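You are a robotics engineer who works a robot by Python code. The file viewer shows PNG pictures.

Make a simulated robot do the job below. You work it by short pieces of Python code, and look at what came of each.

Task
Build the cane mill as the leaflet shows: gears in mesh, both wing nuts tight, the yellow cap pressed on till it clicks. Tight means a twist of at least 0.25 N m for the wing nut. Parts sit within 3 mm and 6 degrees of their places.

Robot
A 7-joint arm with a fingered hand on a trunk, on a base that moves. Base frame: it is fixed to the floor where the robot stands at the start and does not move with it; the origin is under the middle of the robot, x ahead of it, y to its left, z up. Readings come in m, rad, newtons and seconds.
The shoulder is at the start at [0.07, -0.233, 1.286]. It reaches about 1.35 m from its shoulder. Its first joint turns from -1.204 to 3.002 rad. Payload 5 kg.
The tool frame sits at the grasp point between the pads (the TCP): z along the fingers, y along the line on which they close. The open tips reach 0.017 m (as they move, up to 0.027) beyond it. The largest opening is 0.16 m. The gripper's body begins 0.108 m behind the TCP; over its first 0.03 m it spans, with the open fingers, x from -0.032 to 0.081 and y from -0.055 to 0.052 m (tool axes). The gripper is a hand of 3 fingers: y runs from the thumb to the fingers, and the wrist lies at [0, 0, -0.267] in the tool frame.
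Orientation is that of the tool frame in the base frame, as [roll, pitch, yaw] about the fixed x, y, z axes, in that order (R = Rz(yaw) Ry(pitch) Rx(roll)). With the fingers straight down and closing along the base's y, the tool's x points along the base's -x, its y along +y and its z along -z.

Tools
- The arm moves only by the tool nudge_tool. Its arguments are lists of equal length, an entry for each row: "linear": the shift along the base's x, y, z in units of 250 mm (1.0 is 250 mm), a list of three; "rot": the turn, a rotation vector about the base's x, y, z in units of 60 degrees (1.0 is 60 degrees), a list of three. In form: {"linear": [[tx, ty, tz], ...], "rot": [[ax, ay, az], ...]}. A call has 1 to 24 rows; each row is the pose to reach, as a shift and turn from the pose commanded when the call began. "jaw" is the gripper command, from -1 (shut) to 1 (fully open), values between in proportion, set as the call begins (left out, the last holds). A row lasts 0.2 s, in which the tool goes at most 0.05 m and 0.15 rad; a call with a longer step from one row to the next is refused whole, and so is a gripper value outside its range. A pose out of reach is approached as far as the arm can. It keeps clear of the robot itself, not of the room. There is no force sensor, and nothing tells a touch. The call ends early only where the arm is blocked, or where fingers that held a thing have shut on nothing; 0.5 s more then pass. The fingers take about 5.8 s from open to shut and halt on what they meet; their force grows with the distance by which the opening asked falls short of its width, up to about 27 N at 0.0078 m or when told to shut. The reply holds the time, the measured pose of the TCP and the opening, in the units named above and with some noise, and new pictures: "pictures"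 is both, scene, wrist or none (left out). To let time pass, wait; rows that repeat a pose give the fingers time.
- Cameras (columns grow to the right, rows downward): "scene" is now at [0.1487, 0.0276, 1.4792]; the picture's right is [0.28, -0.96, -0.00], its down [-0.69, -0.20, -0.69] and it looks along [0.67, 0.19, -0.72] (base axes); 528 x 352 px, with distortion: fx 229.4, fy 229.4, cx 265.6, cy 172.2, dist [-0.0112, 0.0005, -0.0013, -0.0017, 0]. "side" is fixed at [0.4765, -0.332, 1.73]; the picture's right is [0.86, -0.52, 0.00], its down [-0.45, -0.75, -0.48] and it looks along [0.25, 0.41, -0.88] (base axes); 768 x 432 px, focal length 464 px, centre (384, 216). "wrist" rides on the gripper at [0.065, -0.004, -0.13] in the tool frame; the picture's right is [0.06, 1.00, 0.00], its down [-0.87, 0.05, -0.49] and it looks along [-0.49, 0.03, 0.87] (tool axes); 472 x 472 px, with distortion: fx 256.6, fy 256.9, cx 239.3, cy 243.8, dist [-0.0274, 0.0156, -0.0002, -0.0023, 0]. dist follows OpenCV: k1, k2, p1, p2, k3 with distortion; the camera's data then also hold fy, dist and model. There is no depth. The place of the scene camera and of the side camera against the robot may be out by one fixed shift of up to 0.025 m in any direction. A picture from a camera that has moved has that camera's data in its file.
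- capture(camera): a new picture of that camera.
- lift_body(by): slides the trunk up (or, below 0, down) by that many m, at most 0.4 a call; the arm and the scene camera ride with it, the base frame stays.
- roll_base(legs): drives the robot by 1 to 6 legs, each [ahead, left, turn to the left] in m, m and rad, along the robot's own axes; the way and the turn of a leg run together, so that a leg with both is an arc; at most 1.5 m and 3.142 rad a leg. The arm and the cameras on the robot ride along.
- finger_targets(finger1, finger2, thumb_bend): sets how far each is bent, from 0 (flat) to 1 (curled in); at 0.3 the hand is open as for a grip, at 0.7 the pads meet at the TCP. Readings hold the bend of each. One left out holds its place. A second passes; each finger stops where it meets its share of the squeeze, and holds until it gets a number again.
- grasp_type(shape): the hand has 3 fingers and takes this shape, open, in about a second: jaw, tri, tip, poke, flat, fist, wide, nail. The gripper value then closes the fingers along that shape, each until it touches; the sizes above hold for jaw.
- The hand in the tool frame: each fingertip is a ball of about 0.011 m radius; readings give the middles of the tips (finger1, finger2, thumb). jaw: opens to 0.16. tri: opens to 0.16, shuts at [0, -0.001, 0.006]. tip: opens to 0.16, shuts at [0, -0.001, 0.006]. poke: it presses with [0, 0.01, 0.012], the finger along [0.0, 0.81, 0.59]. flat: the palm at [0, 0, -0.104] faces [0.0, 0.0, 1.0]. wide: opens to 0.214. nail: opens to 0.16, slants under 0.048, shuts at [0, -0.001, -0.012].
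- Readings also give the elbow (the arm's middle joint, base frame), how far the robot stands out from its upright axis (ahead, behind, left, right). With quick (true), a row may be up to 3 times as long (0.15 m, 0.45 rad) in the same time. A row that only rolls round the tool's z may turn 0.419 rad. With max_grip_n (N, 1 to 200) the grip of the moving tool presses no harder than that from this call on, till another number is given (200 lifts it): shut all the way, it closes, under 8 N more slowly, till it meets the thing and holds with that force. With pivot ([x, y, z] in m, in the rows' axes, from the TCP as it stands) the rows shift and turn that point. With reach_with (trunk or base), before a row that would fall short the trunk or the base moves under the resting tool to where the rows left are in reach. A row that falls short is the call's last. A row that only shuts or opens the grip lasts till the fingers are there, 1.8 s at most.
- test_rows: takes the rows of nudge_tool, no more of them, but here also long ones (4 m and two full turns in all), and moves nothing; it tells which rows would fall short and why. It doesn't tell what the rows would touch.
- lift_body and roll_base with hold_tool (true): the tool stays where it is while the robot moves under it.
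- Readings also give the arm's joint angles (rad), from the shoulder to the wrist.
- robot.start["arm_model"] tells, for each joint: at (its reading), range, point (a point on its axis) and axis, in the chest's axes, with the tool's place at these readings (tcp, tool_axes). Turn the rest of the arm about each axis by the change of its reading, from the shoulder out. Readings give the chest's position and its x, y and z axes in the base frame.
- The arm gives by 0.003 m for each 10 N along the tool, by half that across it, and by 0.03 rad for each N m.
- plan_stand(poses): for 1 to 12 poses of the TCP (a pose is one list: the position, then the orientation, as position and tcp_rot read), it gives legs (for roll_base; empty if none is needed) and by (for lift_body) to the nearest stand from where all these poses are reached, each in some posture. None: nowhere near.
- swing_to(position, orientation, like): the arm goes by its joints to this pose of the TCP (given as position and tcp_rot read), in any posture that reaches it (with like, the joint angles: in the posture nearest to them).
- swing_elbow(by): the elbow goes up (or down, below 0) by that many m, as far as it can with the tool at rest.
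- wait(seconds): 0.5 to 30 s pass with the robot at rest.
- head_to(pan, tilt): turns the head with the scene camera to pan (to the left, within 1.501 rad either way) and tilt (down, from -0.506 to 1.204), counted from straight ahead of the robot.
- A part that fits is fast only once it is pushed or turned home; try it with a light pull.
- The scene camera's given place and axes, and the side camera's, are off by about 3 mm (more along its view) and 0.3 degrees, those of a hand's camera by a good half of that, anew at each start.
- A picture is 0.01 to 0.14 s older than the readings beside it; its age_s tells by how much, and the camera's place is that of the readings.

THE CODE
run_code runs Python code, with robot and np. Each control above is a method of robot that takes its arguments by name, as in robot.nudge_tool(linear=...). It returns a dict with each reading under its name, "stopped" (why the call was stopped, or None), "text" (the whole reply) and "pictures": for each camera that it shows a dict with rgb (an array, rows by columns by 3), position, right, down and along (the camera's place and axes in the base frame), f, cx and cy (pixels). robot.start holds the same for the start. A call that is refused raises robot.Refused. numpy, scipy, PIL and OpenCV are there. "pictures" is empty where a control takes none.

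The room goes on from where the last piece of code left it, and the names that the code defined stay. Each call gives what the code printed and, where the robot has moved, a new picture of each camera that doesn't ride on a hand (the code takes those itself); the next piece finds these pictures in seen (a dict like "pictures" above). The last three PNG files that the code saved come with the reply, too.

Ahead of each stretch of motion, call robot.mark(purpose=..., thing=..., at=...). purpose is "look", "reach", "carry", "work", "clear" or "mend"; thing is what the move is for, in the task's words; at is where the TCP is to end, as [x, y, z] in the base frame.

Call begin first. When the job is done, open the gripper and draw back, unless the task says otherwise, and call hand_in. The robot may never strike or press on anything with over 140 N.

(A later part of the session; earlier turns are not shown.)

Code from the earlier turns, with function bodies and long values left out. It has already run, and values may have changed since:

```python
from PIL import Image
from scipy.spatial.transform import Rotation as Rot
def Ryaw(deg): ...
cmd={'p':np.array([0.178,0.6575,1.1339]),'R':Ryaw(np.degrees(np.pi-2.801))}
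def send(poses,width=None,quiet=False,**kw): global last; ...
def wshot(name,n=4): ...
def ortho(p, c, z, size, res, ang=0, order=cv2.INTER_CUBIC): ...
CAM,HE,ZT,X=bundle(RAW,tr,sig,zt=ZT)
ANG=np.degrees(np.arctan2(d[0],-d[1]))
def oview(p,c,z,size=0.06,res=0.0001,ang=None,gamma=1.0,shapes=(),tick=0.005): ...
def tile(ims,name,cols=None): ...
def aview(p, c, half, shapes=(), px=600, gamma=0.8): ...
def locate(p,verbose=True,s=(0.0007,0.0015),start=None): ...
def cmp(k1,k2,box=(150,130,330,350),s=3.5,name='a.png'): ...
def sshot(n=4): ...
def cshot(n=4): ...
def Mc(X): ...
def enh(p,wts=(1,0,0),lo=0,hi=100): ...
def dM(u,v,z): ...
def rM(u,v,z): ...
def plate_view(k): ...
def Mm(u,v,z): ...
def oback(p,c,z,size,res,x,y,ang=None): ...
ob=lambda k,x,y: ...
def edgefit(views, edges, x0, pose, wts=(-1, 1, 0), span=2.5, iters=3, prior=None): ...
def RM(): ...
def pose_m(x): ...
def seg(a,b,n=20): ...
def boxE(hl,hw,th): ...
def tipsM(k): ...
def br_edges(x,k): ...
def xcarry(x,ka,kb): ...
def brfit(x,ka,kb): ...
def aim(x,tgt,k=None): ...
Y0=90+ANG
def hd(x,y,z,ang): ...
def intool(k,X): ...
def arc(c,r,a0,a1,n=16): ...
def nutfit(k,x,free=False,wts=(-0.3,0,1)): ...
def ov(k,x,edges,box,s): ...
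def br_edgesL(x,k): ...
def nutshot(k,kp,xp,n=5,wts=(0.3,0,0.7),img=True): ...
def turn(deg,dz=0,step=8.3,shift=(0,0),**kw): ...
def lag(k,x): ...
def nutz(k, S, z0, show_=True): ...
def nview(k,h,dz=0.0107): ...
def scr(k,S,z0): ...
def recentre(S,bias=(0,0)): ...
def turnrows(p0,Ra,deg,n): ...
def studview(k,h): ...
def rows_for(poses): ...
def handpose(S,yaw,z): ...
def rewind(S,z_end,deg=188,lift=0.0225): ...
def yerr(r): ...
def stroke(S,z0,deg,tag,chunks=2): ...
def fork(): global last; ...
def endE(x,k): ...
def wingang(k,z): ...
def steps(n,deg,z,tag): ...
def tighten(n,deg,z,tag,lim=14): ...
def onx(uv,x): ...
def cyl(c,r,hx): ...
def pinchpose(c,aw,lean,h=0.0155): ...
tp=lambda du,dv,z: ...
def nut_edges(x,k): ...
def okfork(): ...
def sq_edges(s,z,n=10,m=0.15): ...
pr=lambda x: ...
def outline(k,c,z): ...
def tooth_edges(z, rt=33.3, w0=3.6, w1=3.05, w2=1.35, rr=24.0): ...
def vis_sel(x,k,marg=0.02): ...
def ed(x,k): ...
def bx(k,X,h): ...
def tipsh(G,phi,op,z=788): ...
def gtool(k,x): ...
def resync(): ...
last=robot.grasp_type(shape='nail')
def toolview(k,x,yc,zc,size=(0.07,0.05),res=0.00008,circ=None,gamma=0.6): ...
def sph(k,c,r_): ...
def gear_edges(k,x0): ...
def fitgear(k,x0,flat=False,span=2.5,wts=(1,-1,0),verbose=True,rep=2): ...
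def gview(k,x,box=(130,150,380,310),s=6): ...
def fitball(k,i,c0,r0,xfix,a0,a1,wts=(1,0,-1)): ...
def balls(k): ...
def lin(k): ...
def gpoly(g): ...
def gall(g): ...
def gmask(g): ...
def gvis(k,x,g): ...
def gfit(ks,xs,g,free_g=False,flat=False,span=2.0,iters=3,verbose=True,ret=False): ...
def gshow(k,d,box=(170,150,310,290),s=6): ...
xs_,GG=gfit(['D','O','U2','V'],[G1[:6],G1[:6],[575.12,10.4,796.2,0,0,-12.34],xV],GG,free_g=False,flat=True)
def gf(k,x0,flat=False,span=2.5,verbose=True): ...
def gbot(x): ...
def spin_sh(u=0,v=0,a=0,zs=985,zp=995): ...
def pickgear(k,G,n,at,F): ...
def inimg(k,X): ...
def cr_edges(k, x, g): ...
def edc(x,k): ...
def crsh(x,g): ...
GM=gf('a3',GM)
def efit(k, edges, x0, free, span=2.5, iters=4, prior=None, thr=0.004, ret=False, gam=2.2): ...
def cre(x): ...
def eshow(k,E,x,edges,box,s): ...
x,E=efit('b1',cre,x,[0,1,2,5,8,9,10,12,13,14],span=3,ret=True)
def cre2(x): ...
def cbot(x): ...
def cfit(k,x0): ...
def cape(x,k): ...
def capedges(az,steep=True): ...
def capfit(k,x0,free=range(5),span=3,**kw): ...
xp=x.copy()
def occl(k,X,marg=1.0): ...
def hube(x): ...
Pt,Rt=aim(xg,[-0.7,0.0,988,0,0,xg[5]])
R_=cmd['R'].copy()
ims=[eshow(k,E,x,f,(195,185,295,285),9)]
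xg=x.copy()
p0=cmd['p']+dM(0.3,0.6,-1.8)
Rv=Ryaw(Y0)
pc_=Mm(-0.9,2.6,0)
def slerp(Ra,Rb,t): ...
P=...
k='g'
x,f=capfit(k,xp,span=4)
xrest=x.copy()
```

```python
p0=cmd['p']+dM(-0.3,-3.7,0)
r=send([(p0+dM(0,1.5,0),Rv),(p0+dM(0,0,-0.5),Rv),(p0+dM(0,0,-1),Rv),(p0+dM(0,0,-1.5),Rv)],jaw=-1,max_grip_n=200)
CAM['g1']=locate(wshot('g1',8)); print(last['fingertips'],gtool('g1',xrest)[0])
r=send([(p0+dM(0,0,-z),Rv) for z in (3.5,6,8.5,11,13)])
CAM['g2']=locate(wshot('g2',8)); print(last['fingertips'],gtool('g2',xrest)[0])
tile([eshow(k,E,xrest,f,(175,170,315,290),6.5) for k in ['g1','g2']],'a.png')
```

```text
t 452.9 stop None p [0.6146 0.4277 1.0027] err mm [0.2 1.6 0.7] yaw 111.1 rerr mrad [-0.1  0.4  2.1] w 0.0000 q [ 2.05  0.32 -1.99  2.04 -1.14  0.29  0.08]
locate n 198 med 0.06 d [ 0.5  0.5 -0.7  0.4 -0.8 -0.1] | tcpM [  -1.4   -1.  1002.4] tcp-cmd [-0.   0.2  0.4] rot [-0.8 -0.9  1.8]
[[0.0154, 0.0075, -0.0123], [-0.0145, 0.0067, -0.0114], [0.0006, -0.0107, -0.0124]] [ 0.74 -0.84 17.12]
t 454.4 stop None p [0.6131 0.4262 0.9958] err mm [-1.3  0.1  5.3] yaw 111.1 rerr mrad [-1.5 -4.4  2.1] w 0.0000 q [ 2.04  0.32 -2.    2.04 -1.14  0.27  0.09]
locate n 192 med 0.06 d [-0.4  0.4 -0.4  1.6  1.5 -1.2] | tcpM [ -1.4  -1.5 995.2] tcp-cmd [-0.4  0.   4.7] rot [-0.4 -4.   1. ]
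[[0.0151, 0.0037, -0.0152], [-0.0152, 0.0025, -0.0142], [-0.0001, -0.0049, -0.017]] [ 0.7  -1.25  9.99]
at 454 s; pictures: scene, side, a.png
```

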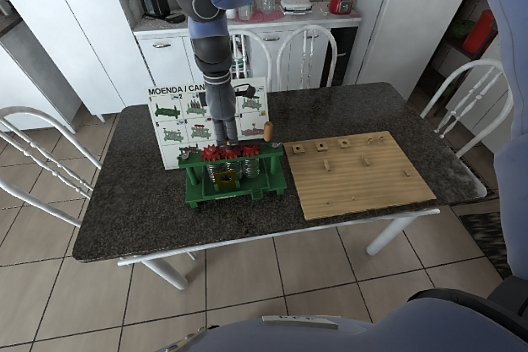

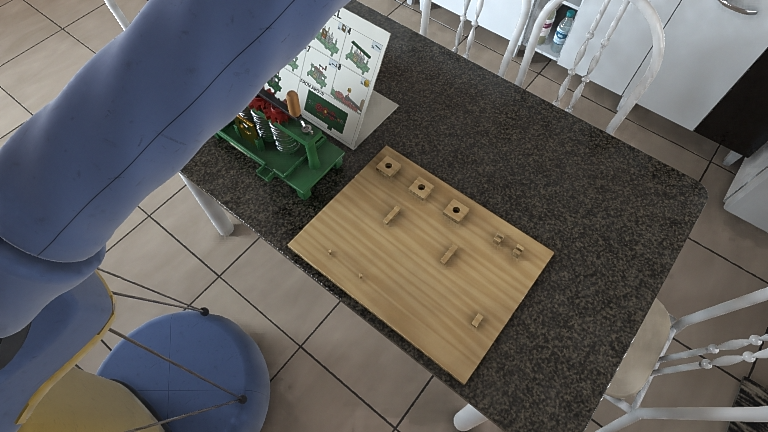

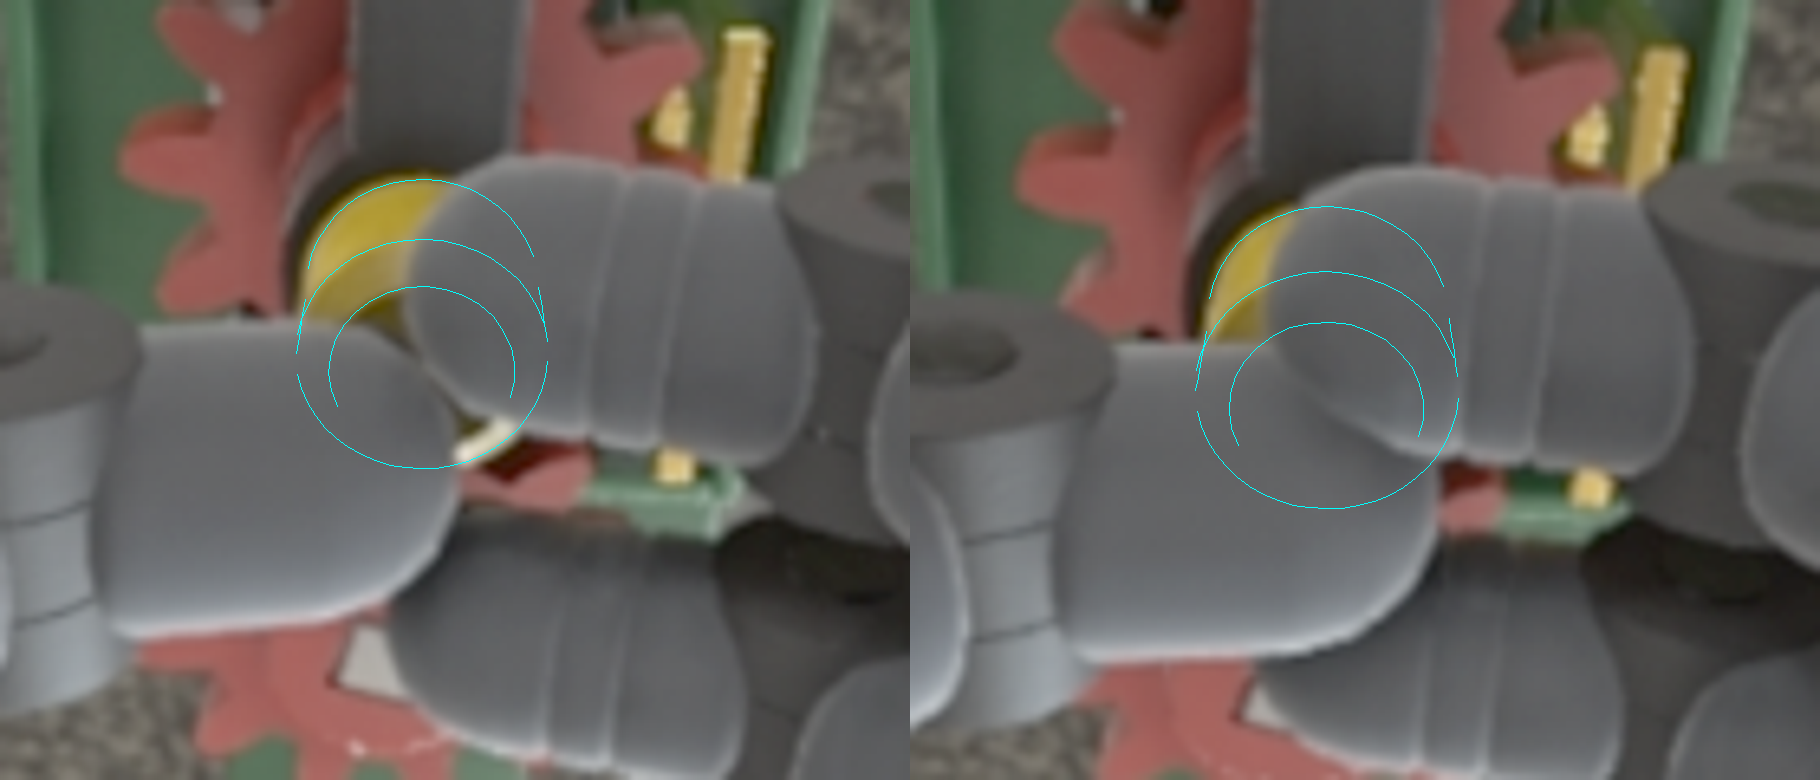

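```python
p1=cmd['p']+dM(0.4,0.5,0)
r=send([(p1+dM(0,0,-z),Rv) for z in (2.5,5,7.5,10,11.5)])
CAM['g3']=locate(wshot('g3',8)); print(last['fingertips'],gtool('g3',xrest)[0])
MASKC=True; gf('g2',GM); gf('g3',GM); MASKC=False
tile([eshow(k,E,xrest,f,(175,170,315,290),6.5) for k in ['g2','g3']],'a.png')
C6=cshot(12); S6=sshot(12)
tile([aview(C6,Mm(20,0,970),0.11,px=900,gamma=0.7),aview(S6,Mm(40,0,970),0.11,px=900,gamma=0.7)],'b.png')
```

```text
t 455.7 stop None p [0.6144 0.4265 0.9922] err mm [-0.7  0.6 13.2] yaw 111.0 rerr mrad [ 2.4 -6.2 -0.9] w 0.0000 q [ 2.04  0.32 -2.    2.03 -1.14  0.27  0.08]
locate n 188 med 0.06 d [ 0.  -0.5  0.9  0.3  0.2  1.2] | tcpM [ -1.5  -0.2 993.4] tcp-cmd [ 0.2  0.8 14.4] rot [ 0.3 -7.1 -0.2]
[[0.016, 0.0042, -0.0173], [-0.0158, 0.0034, -0.0153], [0.0004, -0.0033, -0.0185]] [0.79 0.08 8.13]
g2 [ -0.5   -0.21 965.4   -0.09  -0.03  -0.31] 84 0.262 (array([ 0.85, -1.17, 29.84]), 'axis in tool(deg)', array([ 0.07, -0.3 ]), 'rel', -0.37)
g3 [ -0.66  -0.03 964.97  -0.21  -0.07  -0.23] 82 0.198 (array([ 0.76,  0.05, 28.41]), 'axis in tool(deg)', array([ 0.06, -0.6 ]), 'rel', -0.22)
at 456 s; pictures: scene, side, a.png, b.png
```

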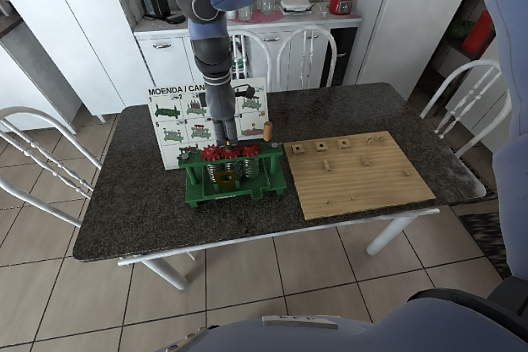

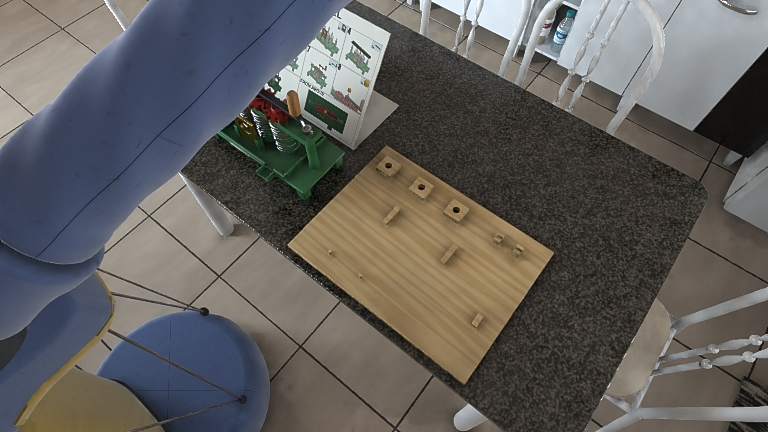

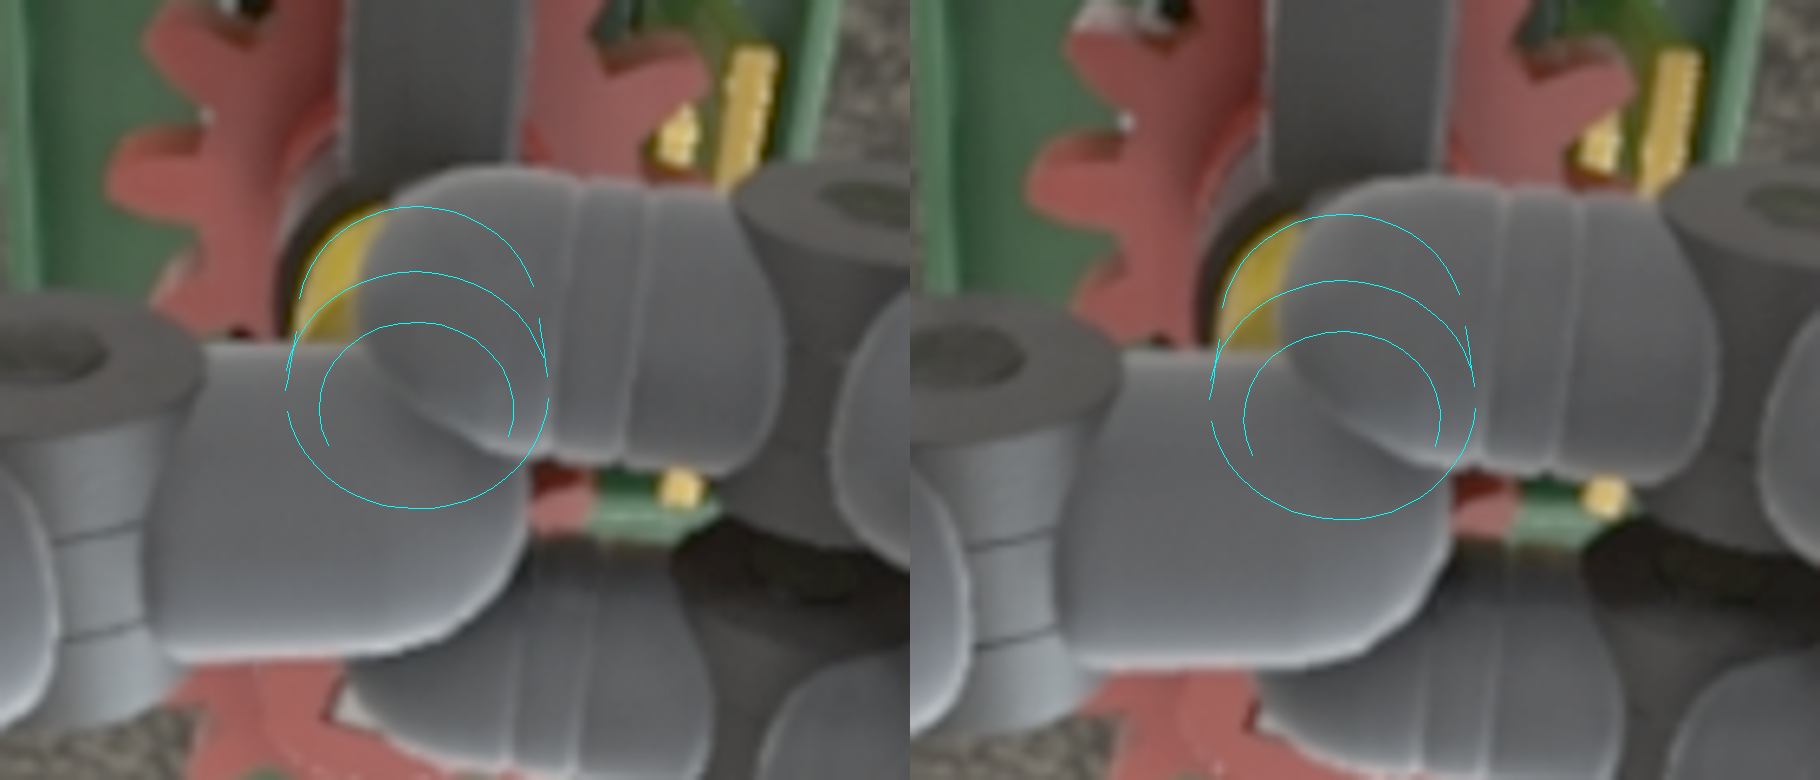

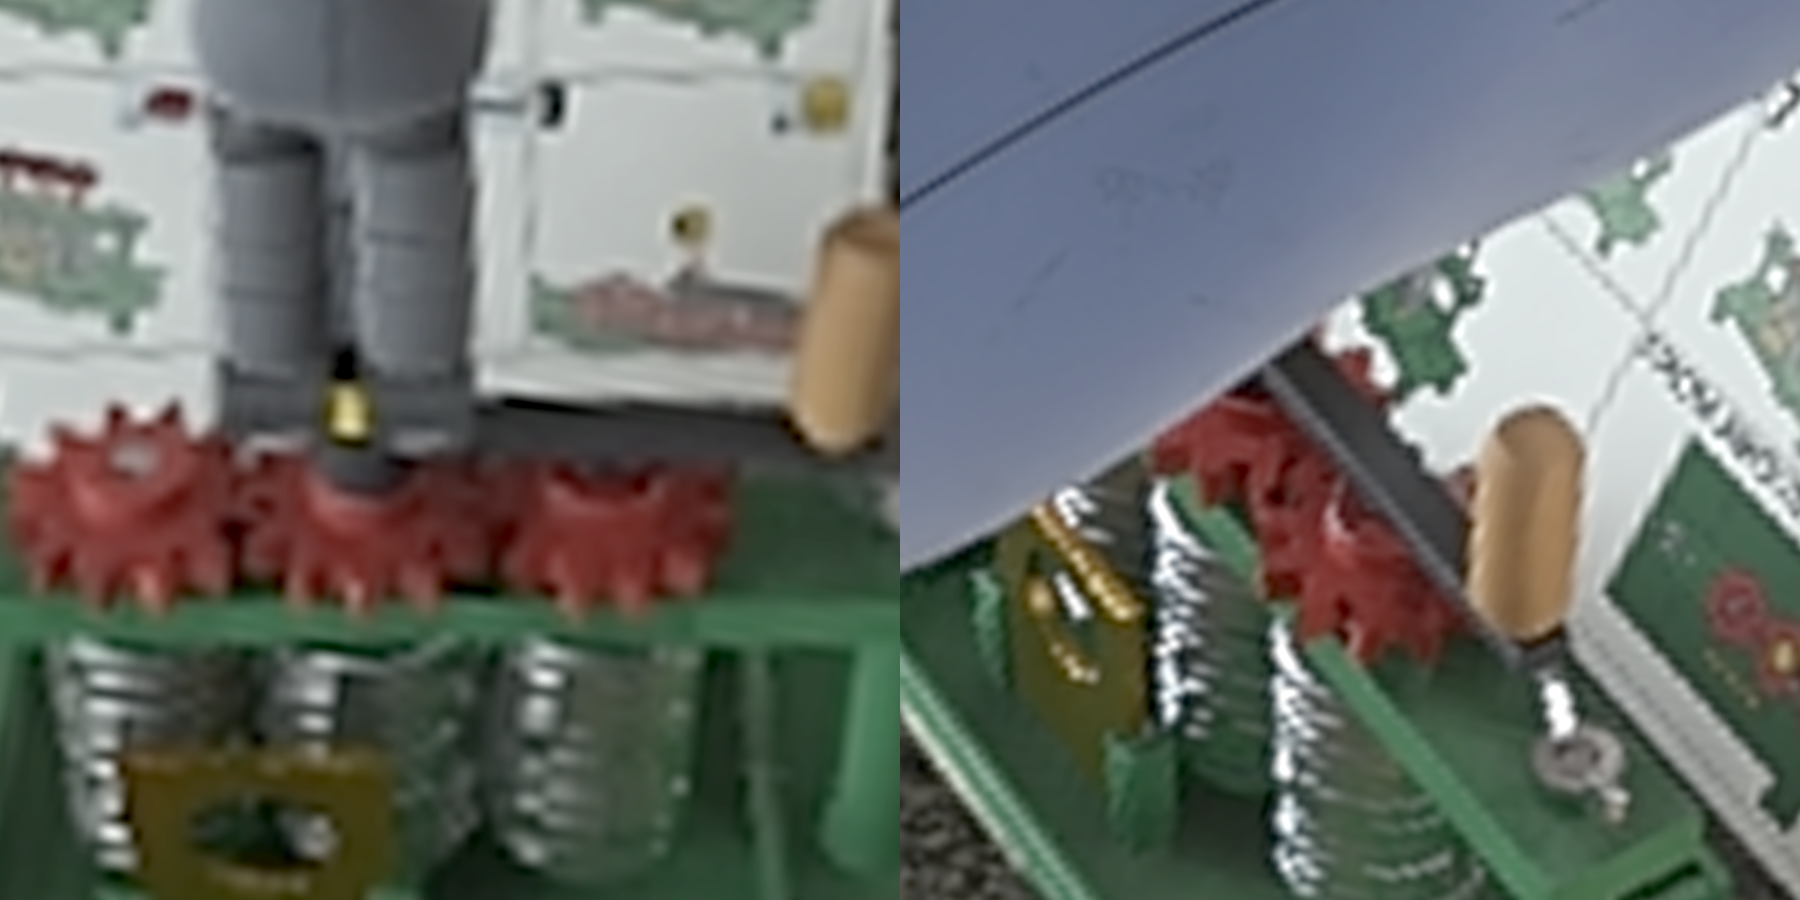

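```python
p1=cmd['p'].copy()
r=send([(p1+dM(0,0,z),Rv) for z in (6,14,21)])
r=send([(Mm(-0.9,1.0,1002.5),Rv),(Mm(-0.9,2.2,1003),Rv),(Mm(-0.9,2.6,1003),Rv)],width=0.021)
CAM['h']=locate(wshot('h',8)); k='h'; print(last['fingertips'])
x,f=capfit(k,xrest,span=4); xh=x.copy()
MASKC=True; gf(k,GM); MASKC=False
tile([oview(CAM[kk],Mm(0,0,0),0.984,0.05,0.00006,gamma=0.6) for kk in ['g','h']],'a.png')
```

```text
t 456.8 stop None p [0.615  0.4259 1.0015] err mm [-0.1 -0.   1.5] yaw 111.1 rerr mrad [-2.6 -1.6  2.1] w 0.0000 q [ 2.05  0.32 -2.    2.04 -1.14  0.29  0.08]
t 458.0 stop None p [0.6184 0.4281 1.0031] err mm [0.4 0.9 0.1] yaw 111.1 rerr mrad [-0.7 -0.9  2.1] w 0.0196 q [ 2.06  0.32 -2.    2.03 -1.14  0.29  0.08]
locate n 215 med 0.06 d [-0.1 -0.9  0.2  1.2  1.8  0.6] | tcpM [  -1.1    3.  1003.7] tcp-cmd [0.3 0.4 0.7] rot [-0.8 -0.6  1.7]
[[0.0153, 0.0209, -0.0119], [-0.015, 0.0206, -0.0109], [0.0001, -0.0215, -0.0136]]
h [-0.84, -0.49, 984.22, -0.02, 0.39, -0.17, 11.05, 15.1, 8.0, 18.1] 85 0.081
(array([ 0.28,  3.52, 19.45]), 'axis in tool(deg)', array([ 0.45, -0.04]))
h [ -0.72  -0.25 964.68   0.33   0.11  -0.42] 84 0.165 (array([ 0.38,  3.28, 38.99]), 'axis in tool(deg)', array([0.17, 0.31]), 'rel', -0.51)
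at 458 s; pictures: scene, side, a.png
```

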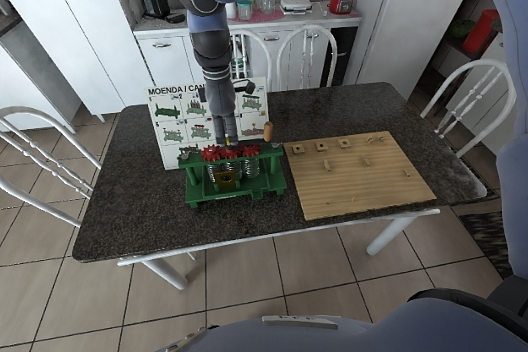

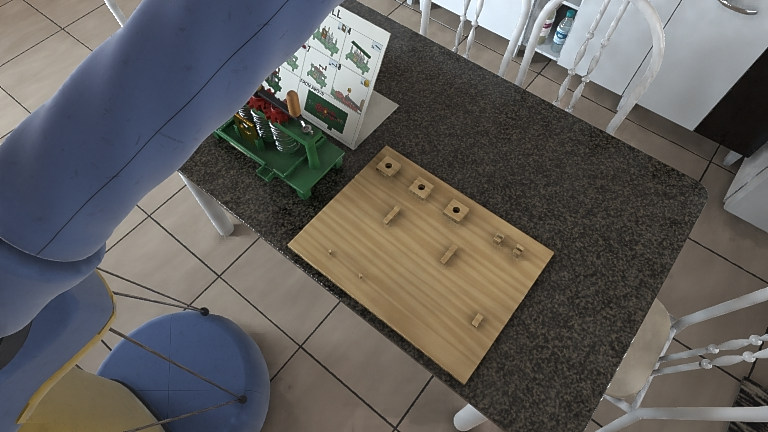

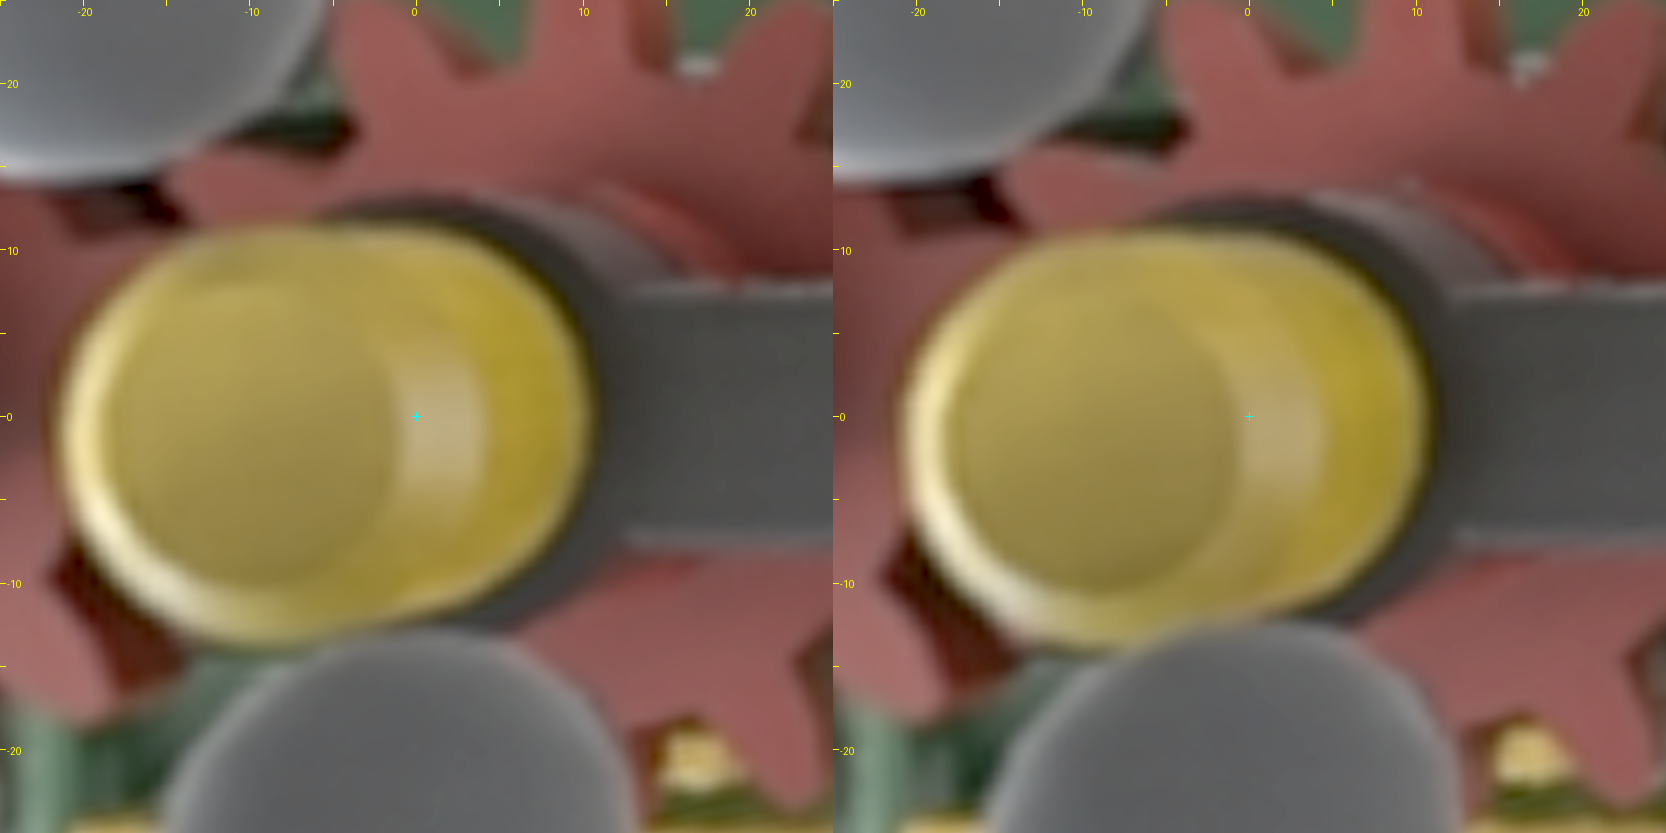

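```python
p0=cmd['p']+dM(0.1,-0.2,0)
robot.mark(purpose="work",thing="yellow cap",at=[float(v) for v in p0+dM(0,0,-18.5)])
r=send([(p0+dM(0,0,-z),Rv) for z in (4,11,17.5,21,22.3)])
CAM['h1']=locate(wshot('h1',8)); x,f=capfit('h1',xh,span=4)
r=send([(cmd['p'].copy(),Rv)],jaw=-1,max_grip_n=2)
CAM['h2']=locate(wshot('h2',8)); x,f=capfit('h2',x,span=4); xh2=x.copy(); print(last['fingertips'])
tile([eshow(k,E,x,f,(195,185,295,285),9) for k in ['h1','h2']],'a.png')
```

```text
t 459.3 stop None p [0.6176 0.427  0.9806] err mm [-0.3 -0.  -0.1] yaw 111.1 rerr mrad [-0.7 -0.9  2.1] w 0.0196 q [ 2.02  0.32 -2.01  2.03 -1.13  0.26  0.08]
locate n 183 med 0.05 d [-0.8 -0.2  0.4 -0.4  1.8  1. ] | tcpM [ -1.    2.2 981.2] tcp-cmd [-0.3  0.1  0.5] rot [-0.9 -0.9  1.9]
h1 [-0.8, -0.5, 984.39, -0.14, 0.22, -0.17, 11.05, 15.1, 8.0, 18.1] 92 0.096
(array([ 0.16,  2.67, -3.19]), 'axis in tool(deg)', array([ 0.29, -0.17]))
t 460.2 stop None p [0.6176 0.4271 0.9805] err mm [-0.3  0.1 -0.2] yaw 111.1 rerr mrad [-0.7 -0.9  2.1] w 0.0144 q [ 2.02  0.32 -2.01  2.03 -1.13  0.26  0.08]
locate n 180 med 0.05 d [-0.8 -0.2  0.4 -0.3  1.7  1. ] | tcpM [ -1.    2.2 981.1] tcp-cmd [-0.3  0.2  0.4] rot [-0.7 -0.6  1.7]
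h2 [-0.48, -0.68, 984.35, -0.1, 0.2, -0.17, 11.05, 15.1, 8.0, 18.1] 60 0.071
(array([ 0.55,  2.89, -3.29]), 'axis in tool(deg)', array([ 0.25, -0.11]))
[[0.015, 0.0185, -0.0121], [-0.0155, 0.0158, -0.0113], [-0.0007, -0.0191, -0.0132]]
at 460 s; pictures: scene, side, a.png
```

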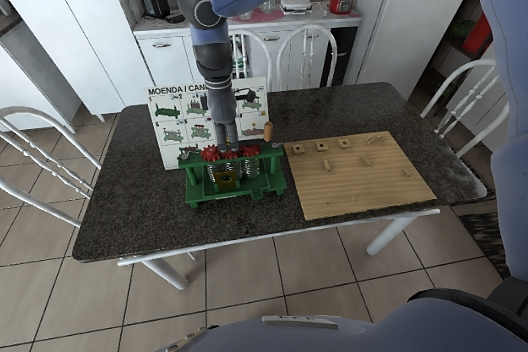

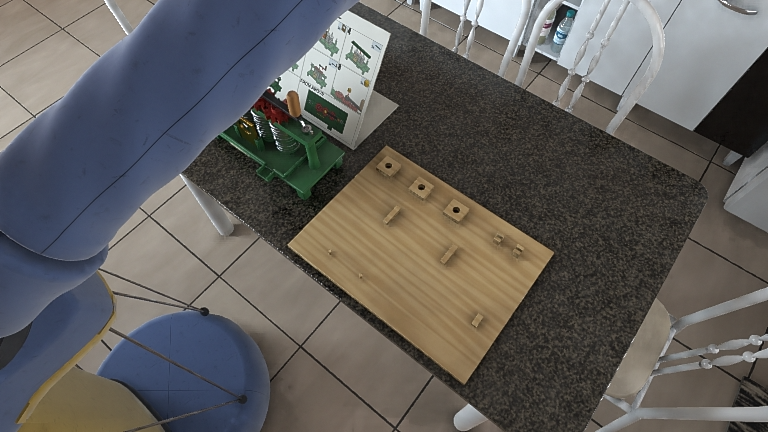

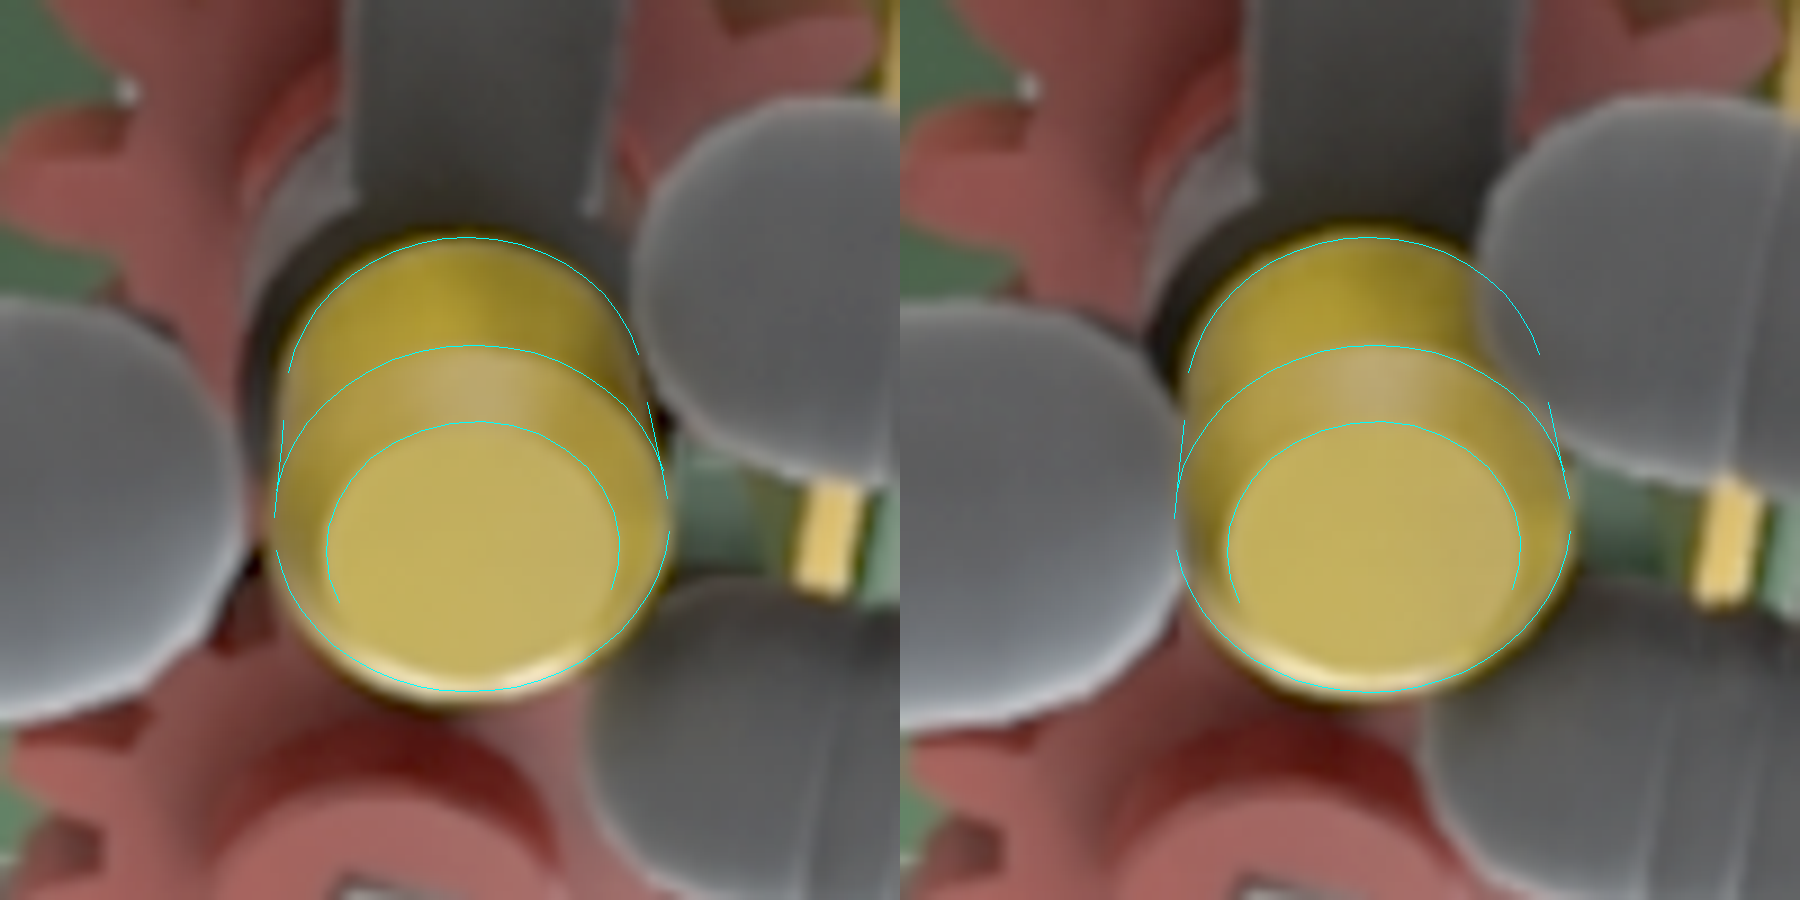

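```python
p0=cmd['p'].copy()
r=send([(p0+dM(0,0,z),Rv) for z in (1,2,3)])
if r['stopped']: resync()
CAM['h3']=locate(wshot('h3',8)); x,f=capfit('h3',xh2,span=4); print(last['fingertips'])
MASKC=True; gf('h2',GM); gf('h3',GM); MASKC=False
tile([oview(CAM[kk],Mm(0,0,0),0.984,0.05,0.00006,gamma=0.6) for kk in ['h2','h3']],'a.png')
cmp('h2','h3',(195,185,295,285),9,'b.png')
```

```text
t 461.2 stop None p [0.6174 0.4278 0.9823] err mm [-0.5  0.8 -1.4] yaw 111.1 rerr mrad [-0.7 -0.9  2.1] w 0.0140 q [ 2.03  0.32 -2.    2.03 -1.13  0.26  0.08]
locate n 186 med 0.05 d [ 0.2 -0.8 -0.2  1.   0.  -1.1] | tcpM [ -1.    2.7 983.2] tcp-cmd [ 0.2  0.3 -0.5] rot [-0.8 -0.6  1.7]
h3 [-0.61, -0.63, 984.7, -0.34, -0.02, -0.17, 11.05, 15.1, 8.0, 18.1] 59 0.068
(array([ 0.39,  3.3 , -1.48]), 'axis in tool(deg)', array([ 0.04, -0.36]))
[[0.0152, 0.0177, -0.0112], [-0.0153, 0.0161, -0.0113], [-0.0007, -0.0191, -0.0132]]
h2 [ -0.19  -0.19 965.4    0.17   0.56  -0.33] 64 0.222 (array([ 0.84,  2.41, 15.66]), 'axis in tool(deg)', array([0.61, 0.16]), 'rel', -0.43)
h3 [ -0.66  -0.2  965.02   0.38   0.11  -0.19] 67 0.16 (array([ 0.33,  2.88, 18.2 ]), 'axis in tool(deg)', array([0.16, 0.36]), 'rel', -0.29)
at 461 s; pictures: scene, side, a.png, b.png
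```

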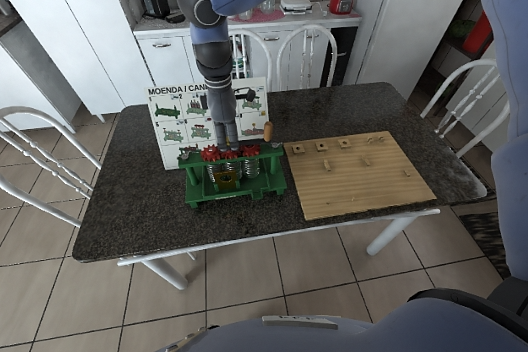

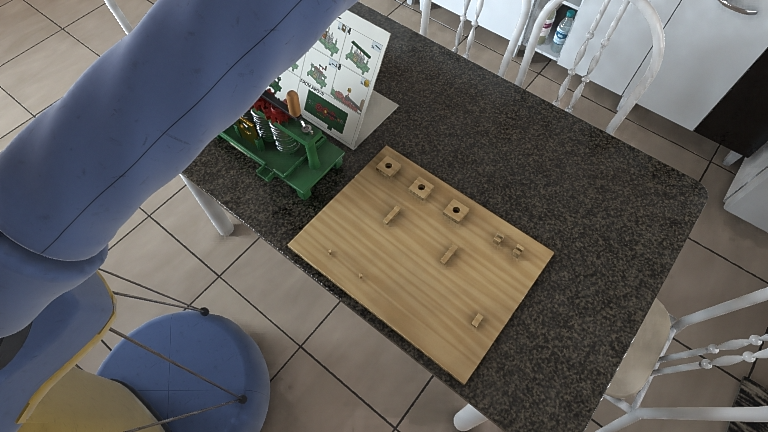

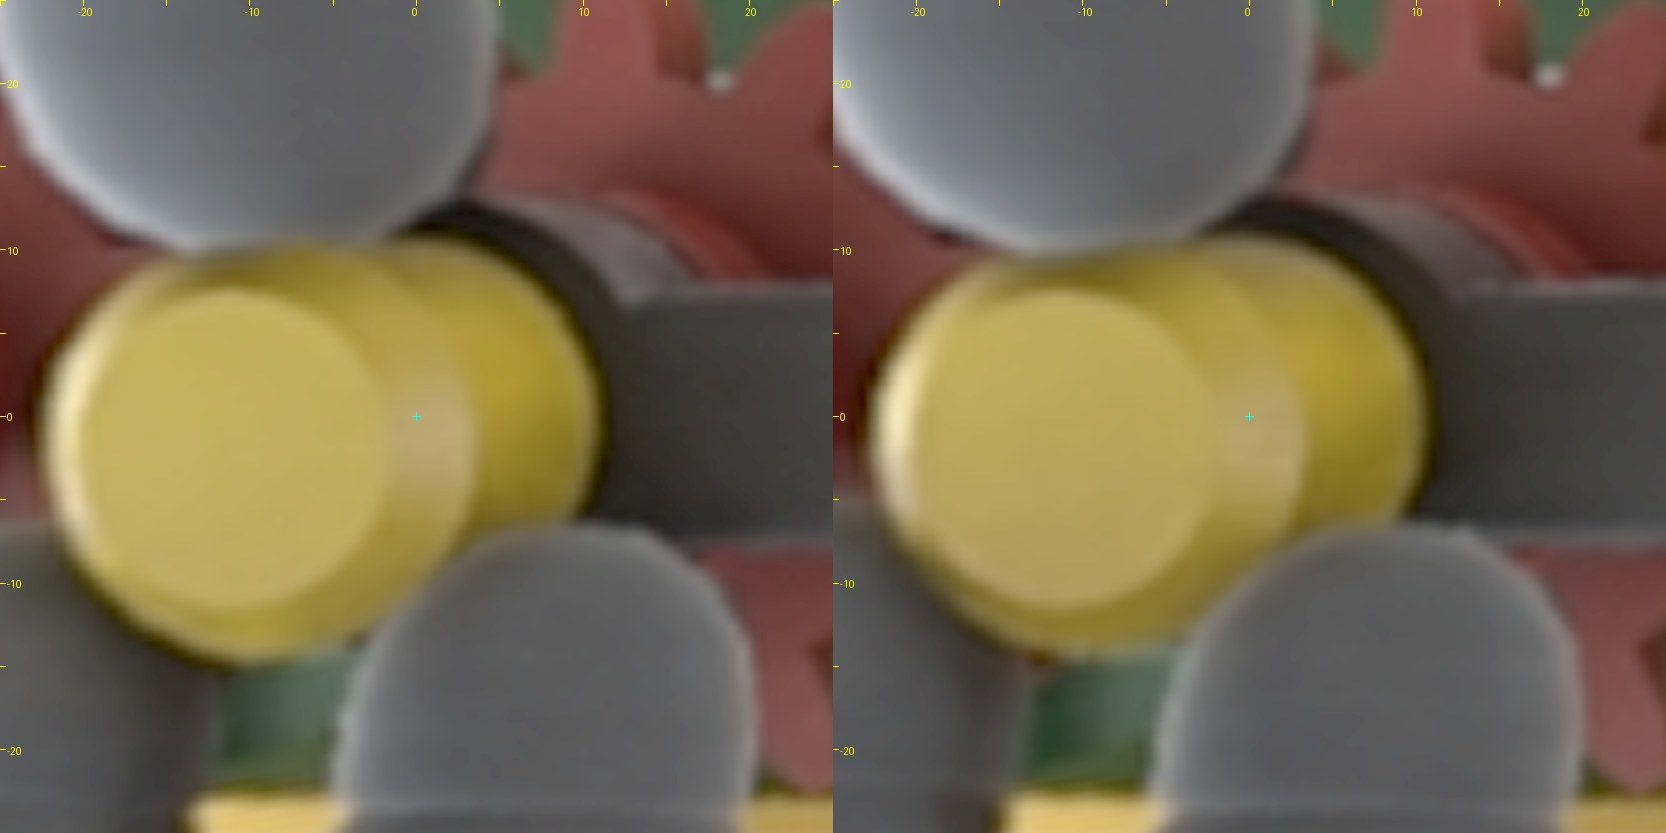

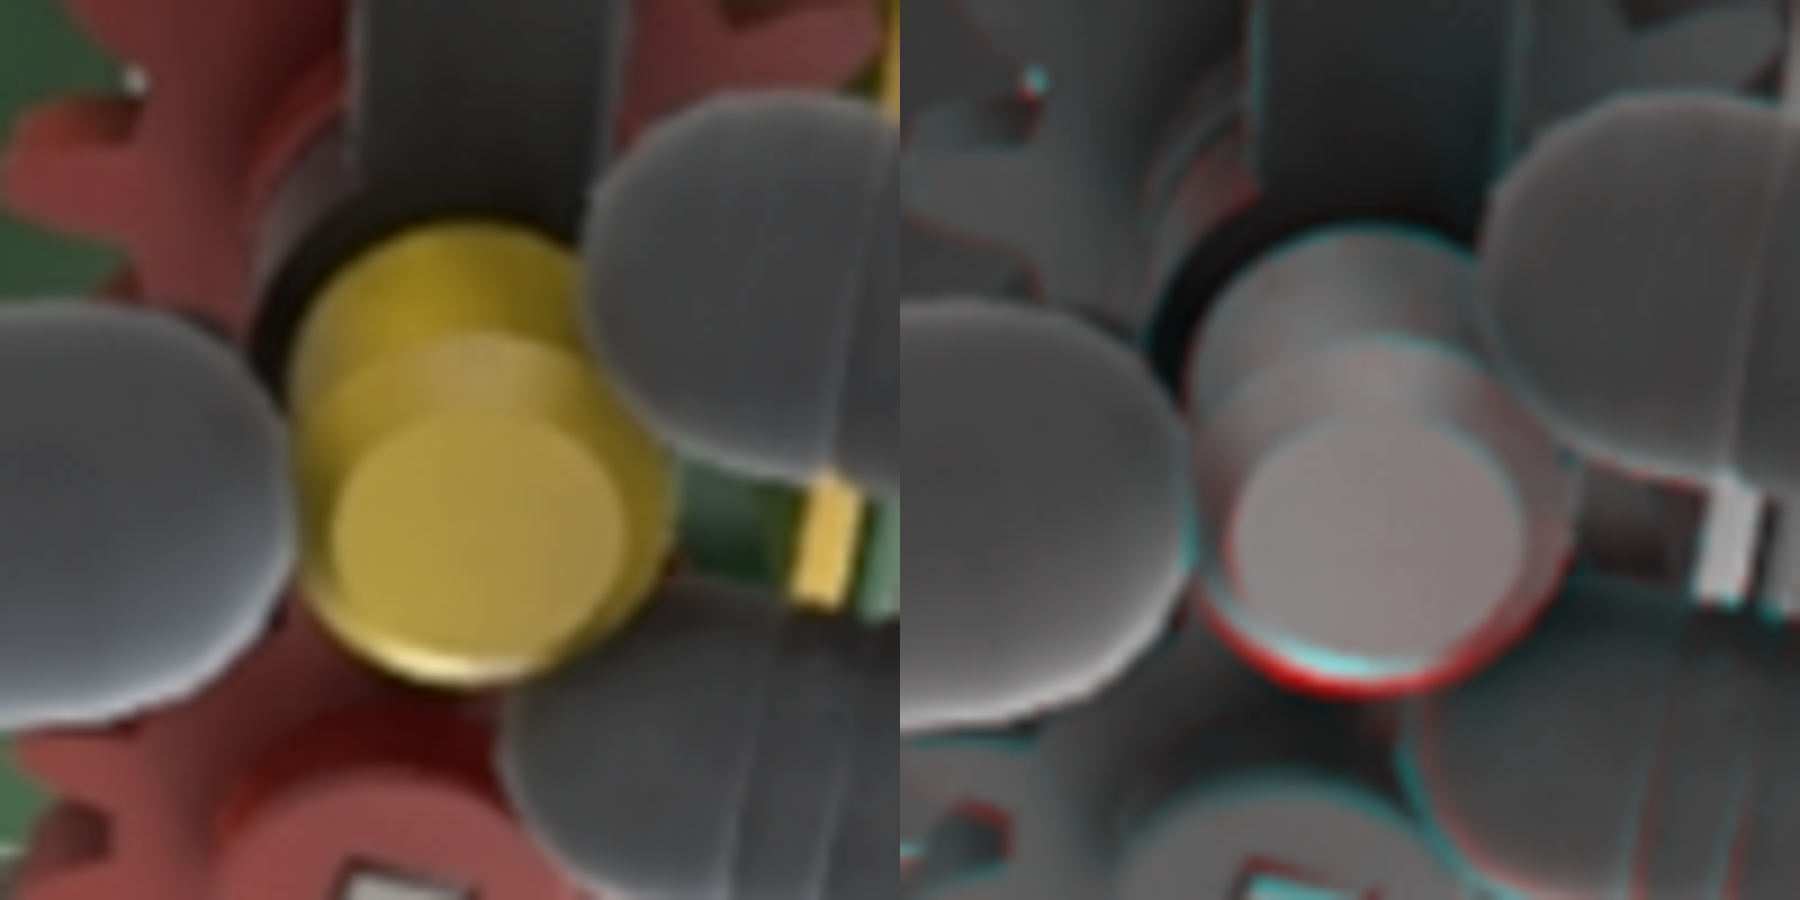

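```python
p0=cmd['p'].copy()
robot.mark(purpose="clear",thing="yellow cap",at=[float(v) for v in Mm(-0.9,2.6,1003)])
r=send([(p0+dM(0,0,z),Rv) for z in (-0.5,-0.5,0.5,6,14,19.3)],width=0.030,max_grip_n=200)
CAM['i']=locate(wshot('i',8)); k='i'; print(last['fingertips'])
x,f=capfit(k,xh,span=3)
MASKC=True; gf(k,GM); MASKC=False
# shift of the cap against the crank hub and gear, by image alignment
def ort(k,z,c,sz): return ortho(CAM[k],Mm(*c,0),z,sz,0.0001,ANG)[0].astype(np.float32)
for kk in ['g','h','i']:
    y=efit(kk,capedges(cape(xh,kk),True),np.r_[xh[:2],984.3,0,0,xh[5:]],[0,1],span=3)
    MASKC=True; g_=gfit([kk],[np.array(GM)],GG,verbose=False)[0][0]; MASKC=False
    cpos=Mc(CAM[kk]['position']); gu=g_[0]+(cpos[0]-g_[0])*(965-g_[2])/(cpos[2]-955)
    print(kk,'cap u at fixed z minus gear u',round(y[0]-gu,2))
tile([oview(CAM[kk],Mm(0,0,0),0.984,0.05,0.00008,gamma=0.6) for kk in ['g','h','i']],'a.png')
```

```text
t 463.6 stop None p [0.6176 0.4287 1.0029] err mm [-0.3  1.7 -0.1] yaw 111.2 rerr mrad [ 1.1 -0.2  3.1] w 0.0277 q [ 2.06  0.32 -2.    2.03 -1.14  0.29  0.08]
locate n 218 med 0.06 d [ 0.4  0.2 -0.6  1.7  0.5 -1.3] | tcpM [  -1.9    2.  1003.8] tcp-cmd [-0.8  0.9  0.8] rot [-0.3 -1.2  2. ]
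[[0.0153, 0.0263, -0.0109], [-0.0149, 0.025, -0.0119], [0.0001, -0.0267, -0.0138]]
i [-0.82, -0.5, 984.11, -0.05, 0.25, -0.17, 11.05, 15.1, 8.0, 18.1] 96 0.065
(array([ 1.04,  2.49, 19.64]), 'axis in tool(deg)', array([ 0.3 , -0.11]))
i [ -0.75  -0.12 964.84  -0.28  -0.22  -0.36] 100 0.187 (array([ 1.09,  2.13, 38.92]), 'axis in tool(deg)', array([-0.17, -0.35]), 'rel', -0.48)
g [-1.06, -0.19, 984.3, 0.0, 0.0, -0.17, 11.05, 15.1, 8.0, 18.1] 92 0.131
g cap u at fixed z minus gear u -0.44
h [-0.71, -0.49, 984.3, 0.0, 0.0, -0.17, 11.05, 15.1, 8.0, 18.1] 85 0.072
h cap u at fixed z minus gear u -0.07
i [-0.69, -0.49, 984.3, 0.0, 0.0, -0.17, 11.05, 15.1, 8.0, 18.1] 96 0.095
i cap u at fixed z minus gear u 0.0
at 464 s; pictures: scene, side, a.png
```

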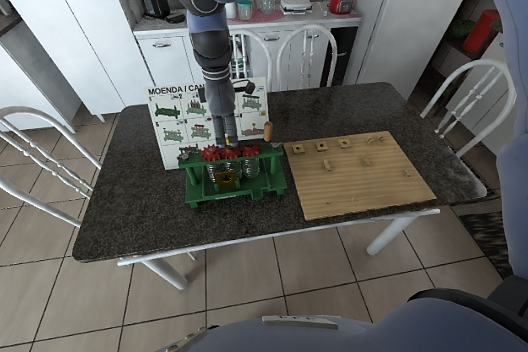

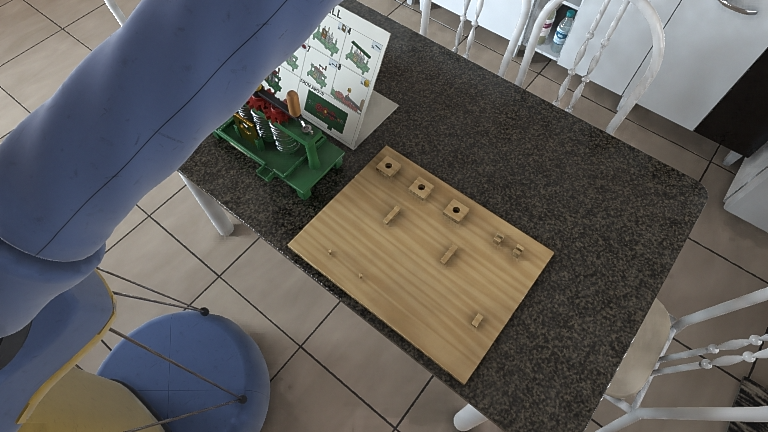

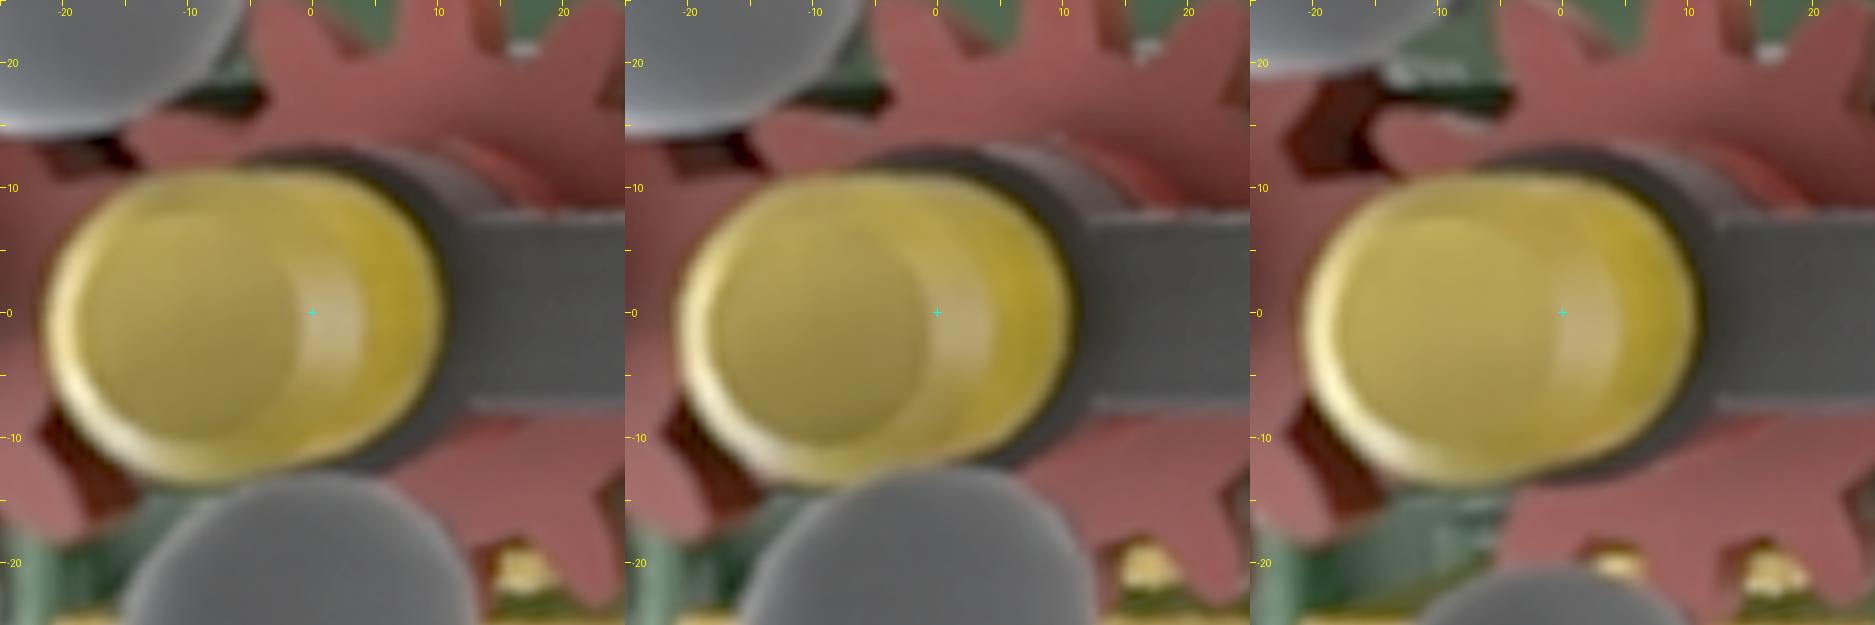

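```python
print(cmd)
print(Mm(0,0,1075),Mm(60,-110,1130),Mm(-0.9,2.6,1003),Y0)
```

```text
{'p': array([0.6179, 0.427 , 1.003 ]), 'R': array([[ 0.3585, -0.9335,  0.    ],
       [-0.9335, -0.3585,  0.    ],
       [ 0.    ,  0.    , -1.    ]])}
[0.6159 0.4254 1.075 ] [0.5347 0.33   1.13  ] [0.618  0.4272 1.003 ] 111.00931484488873
at 464 s; pictures: none, as the robot has not moved
```

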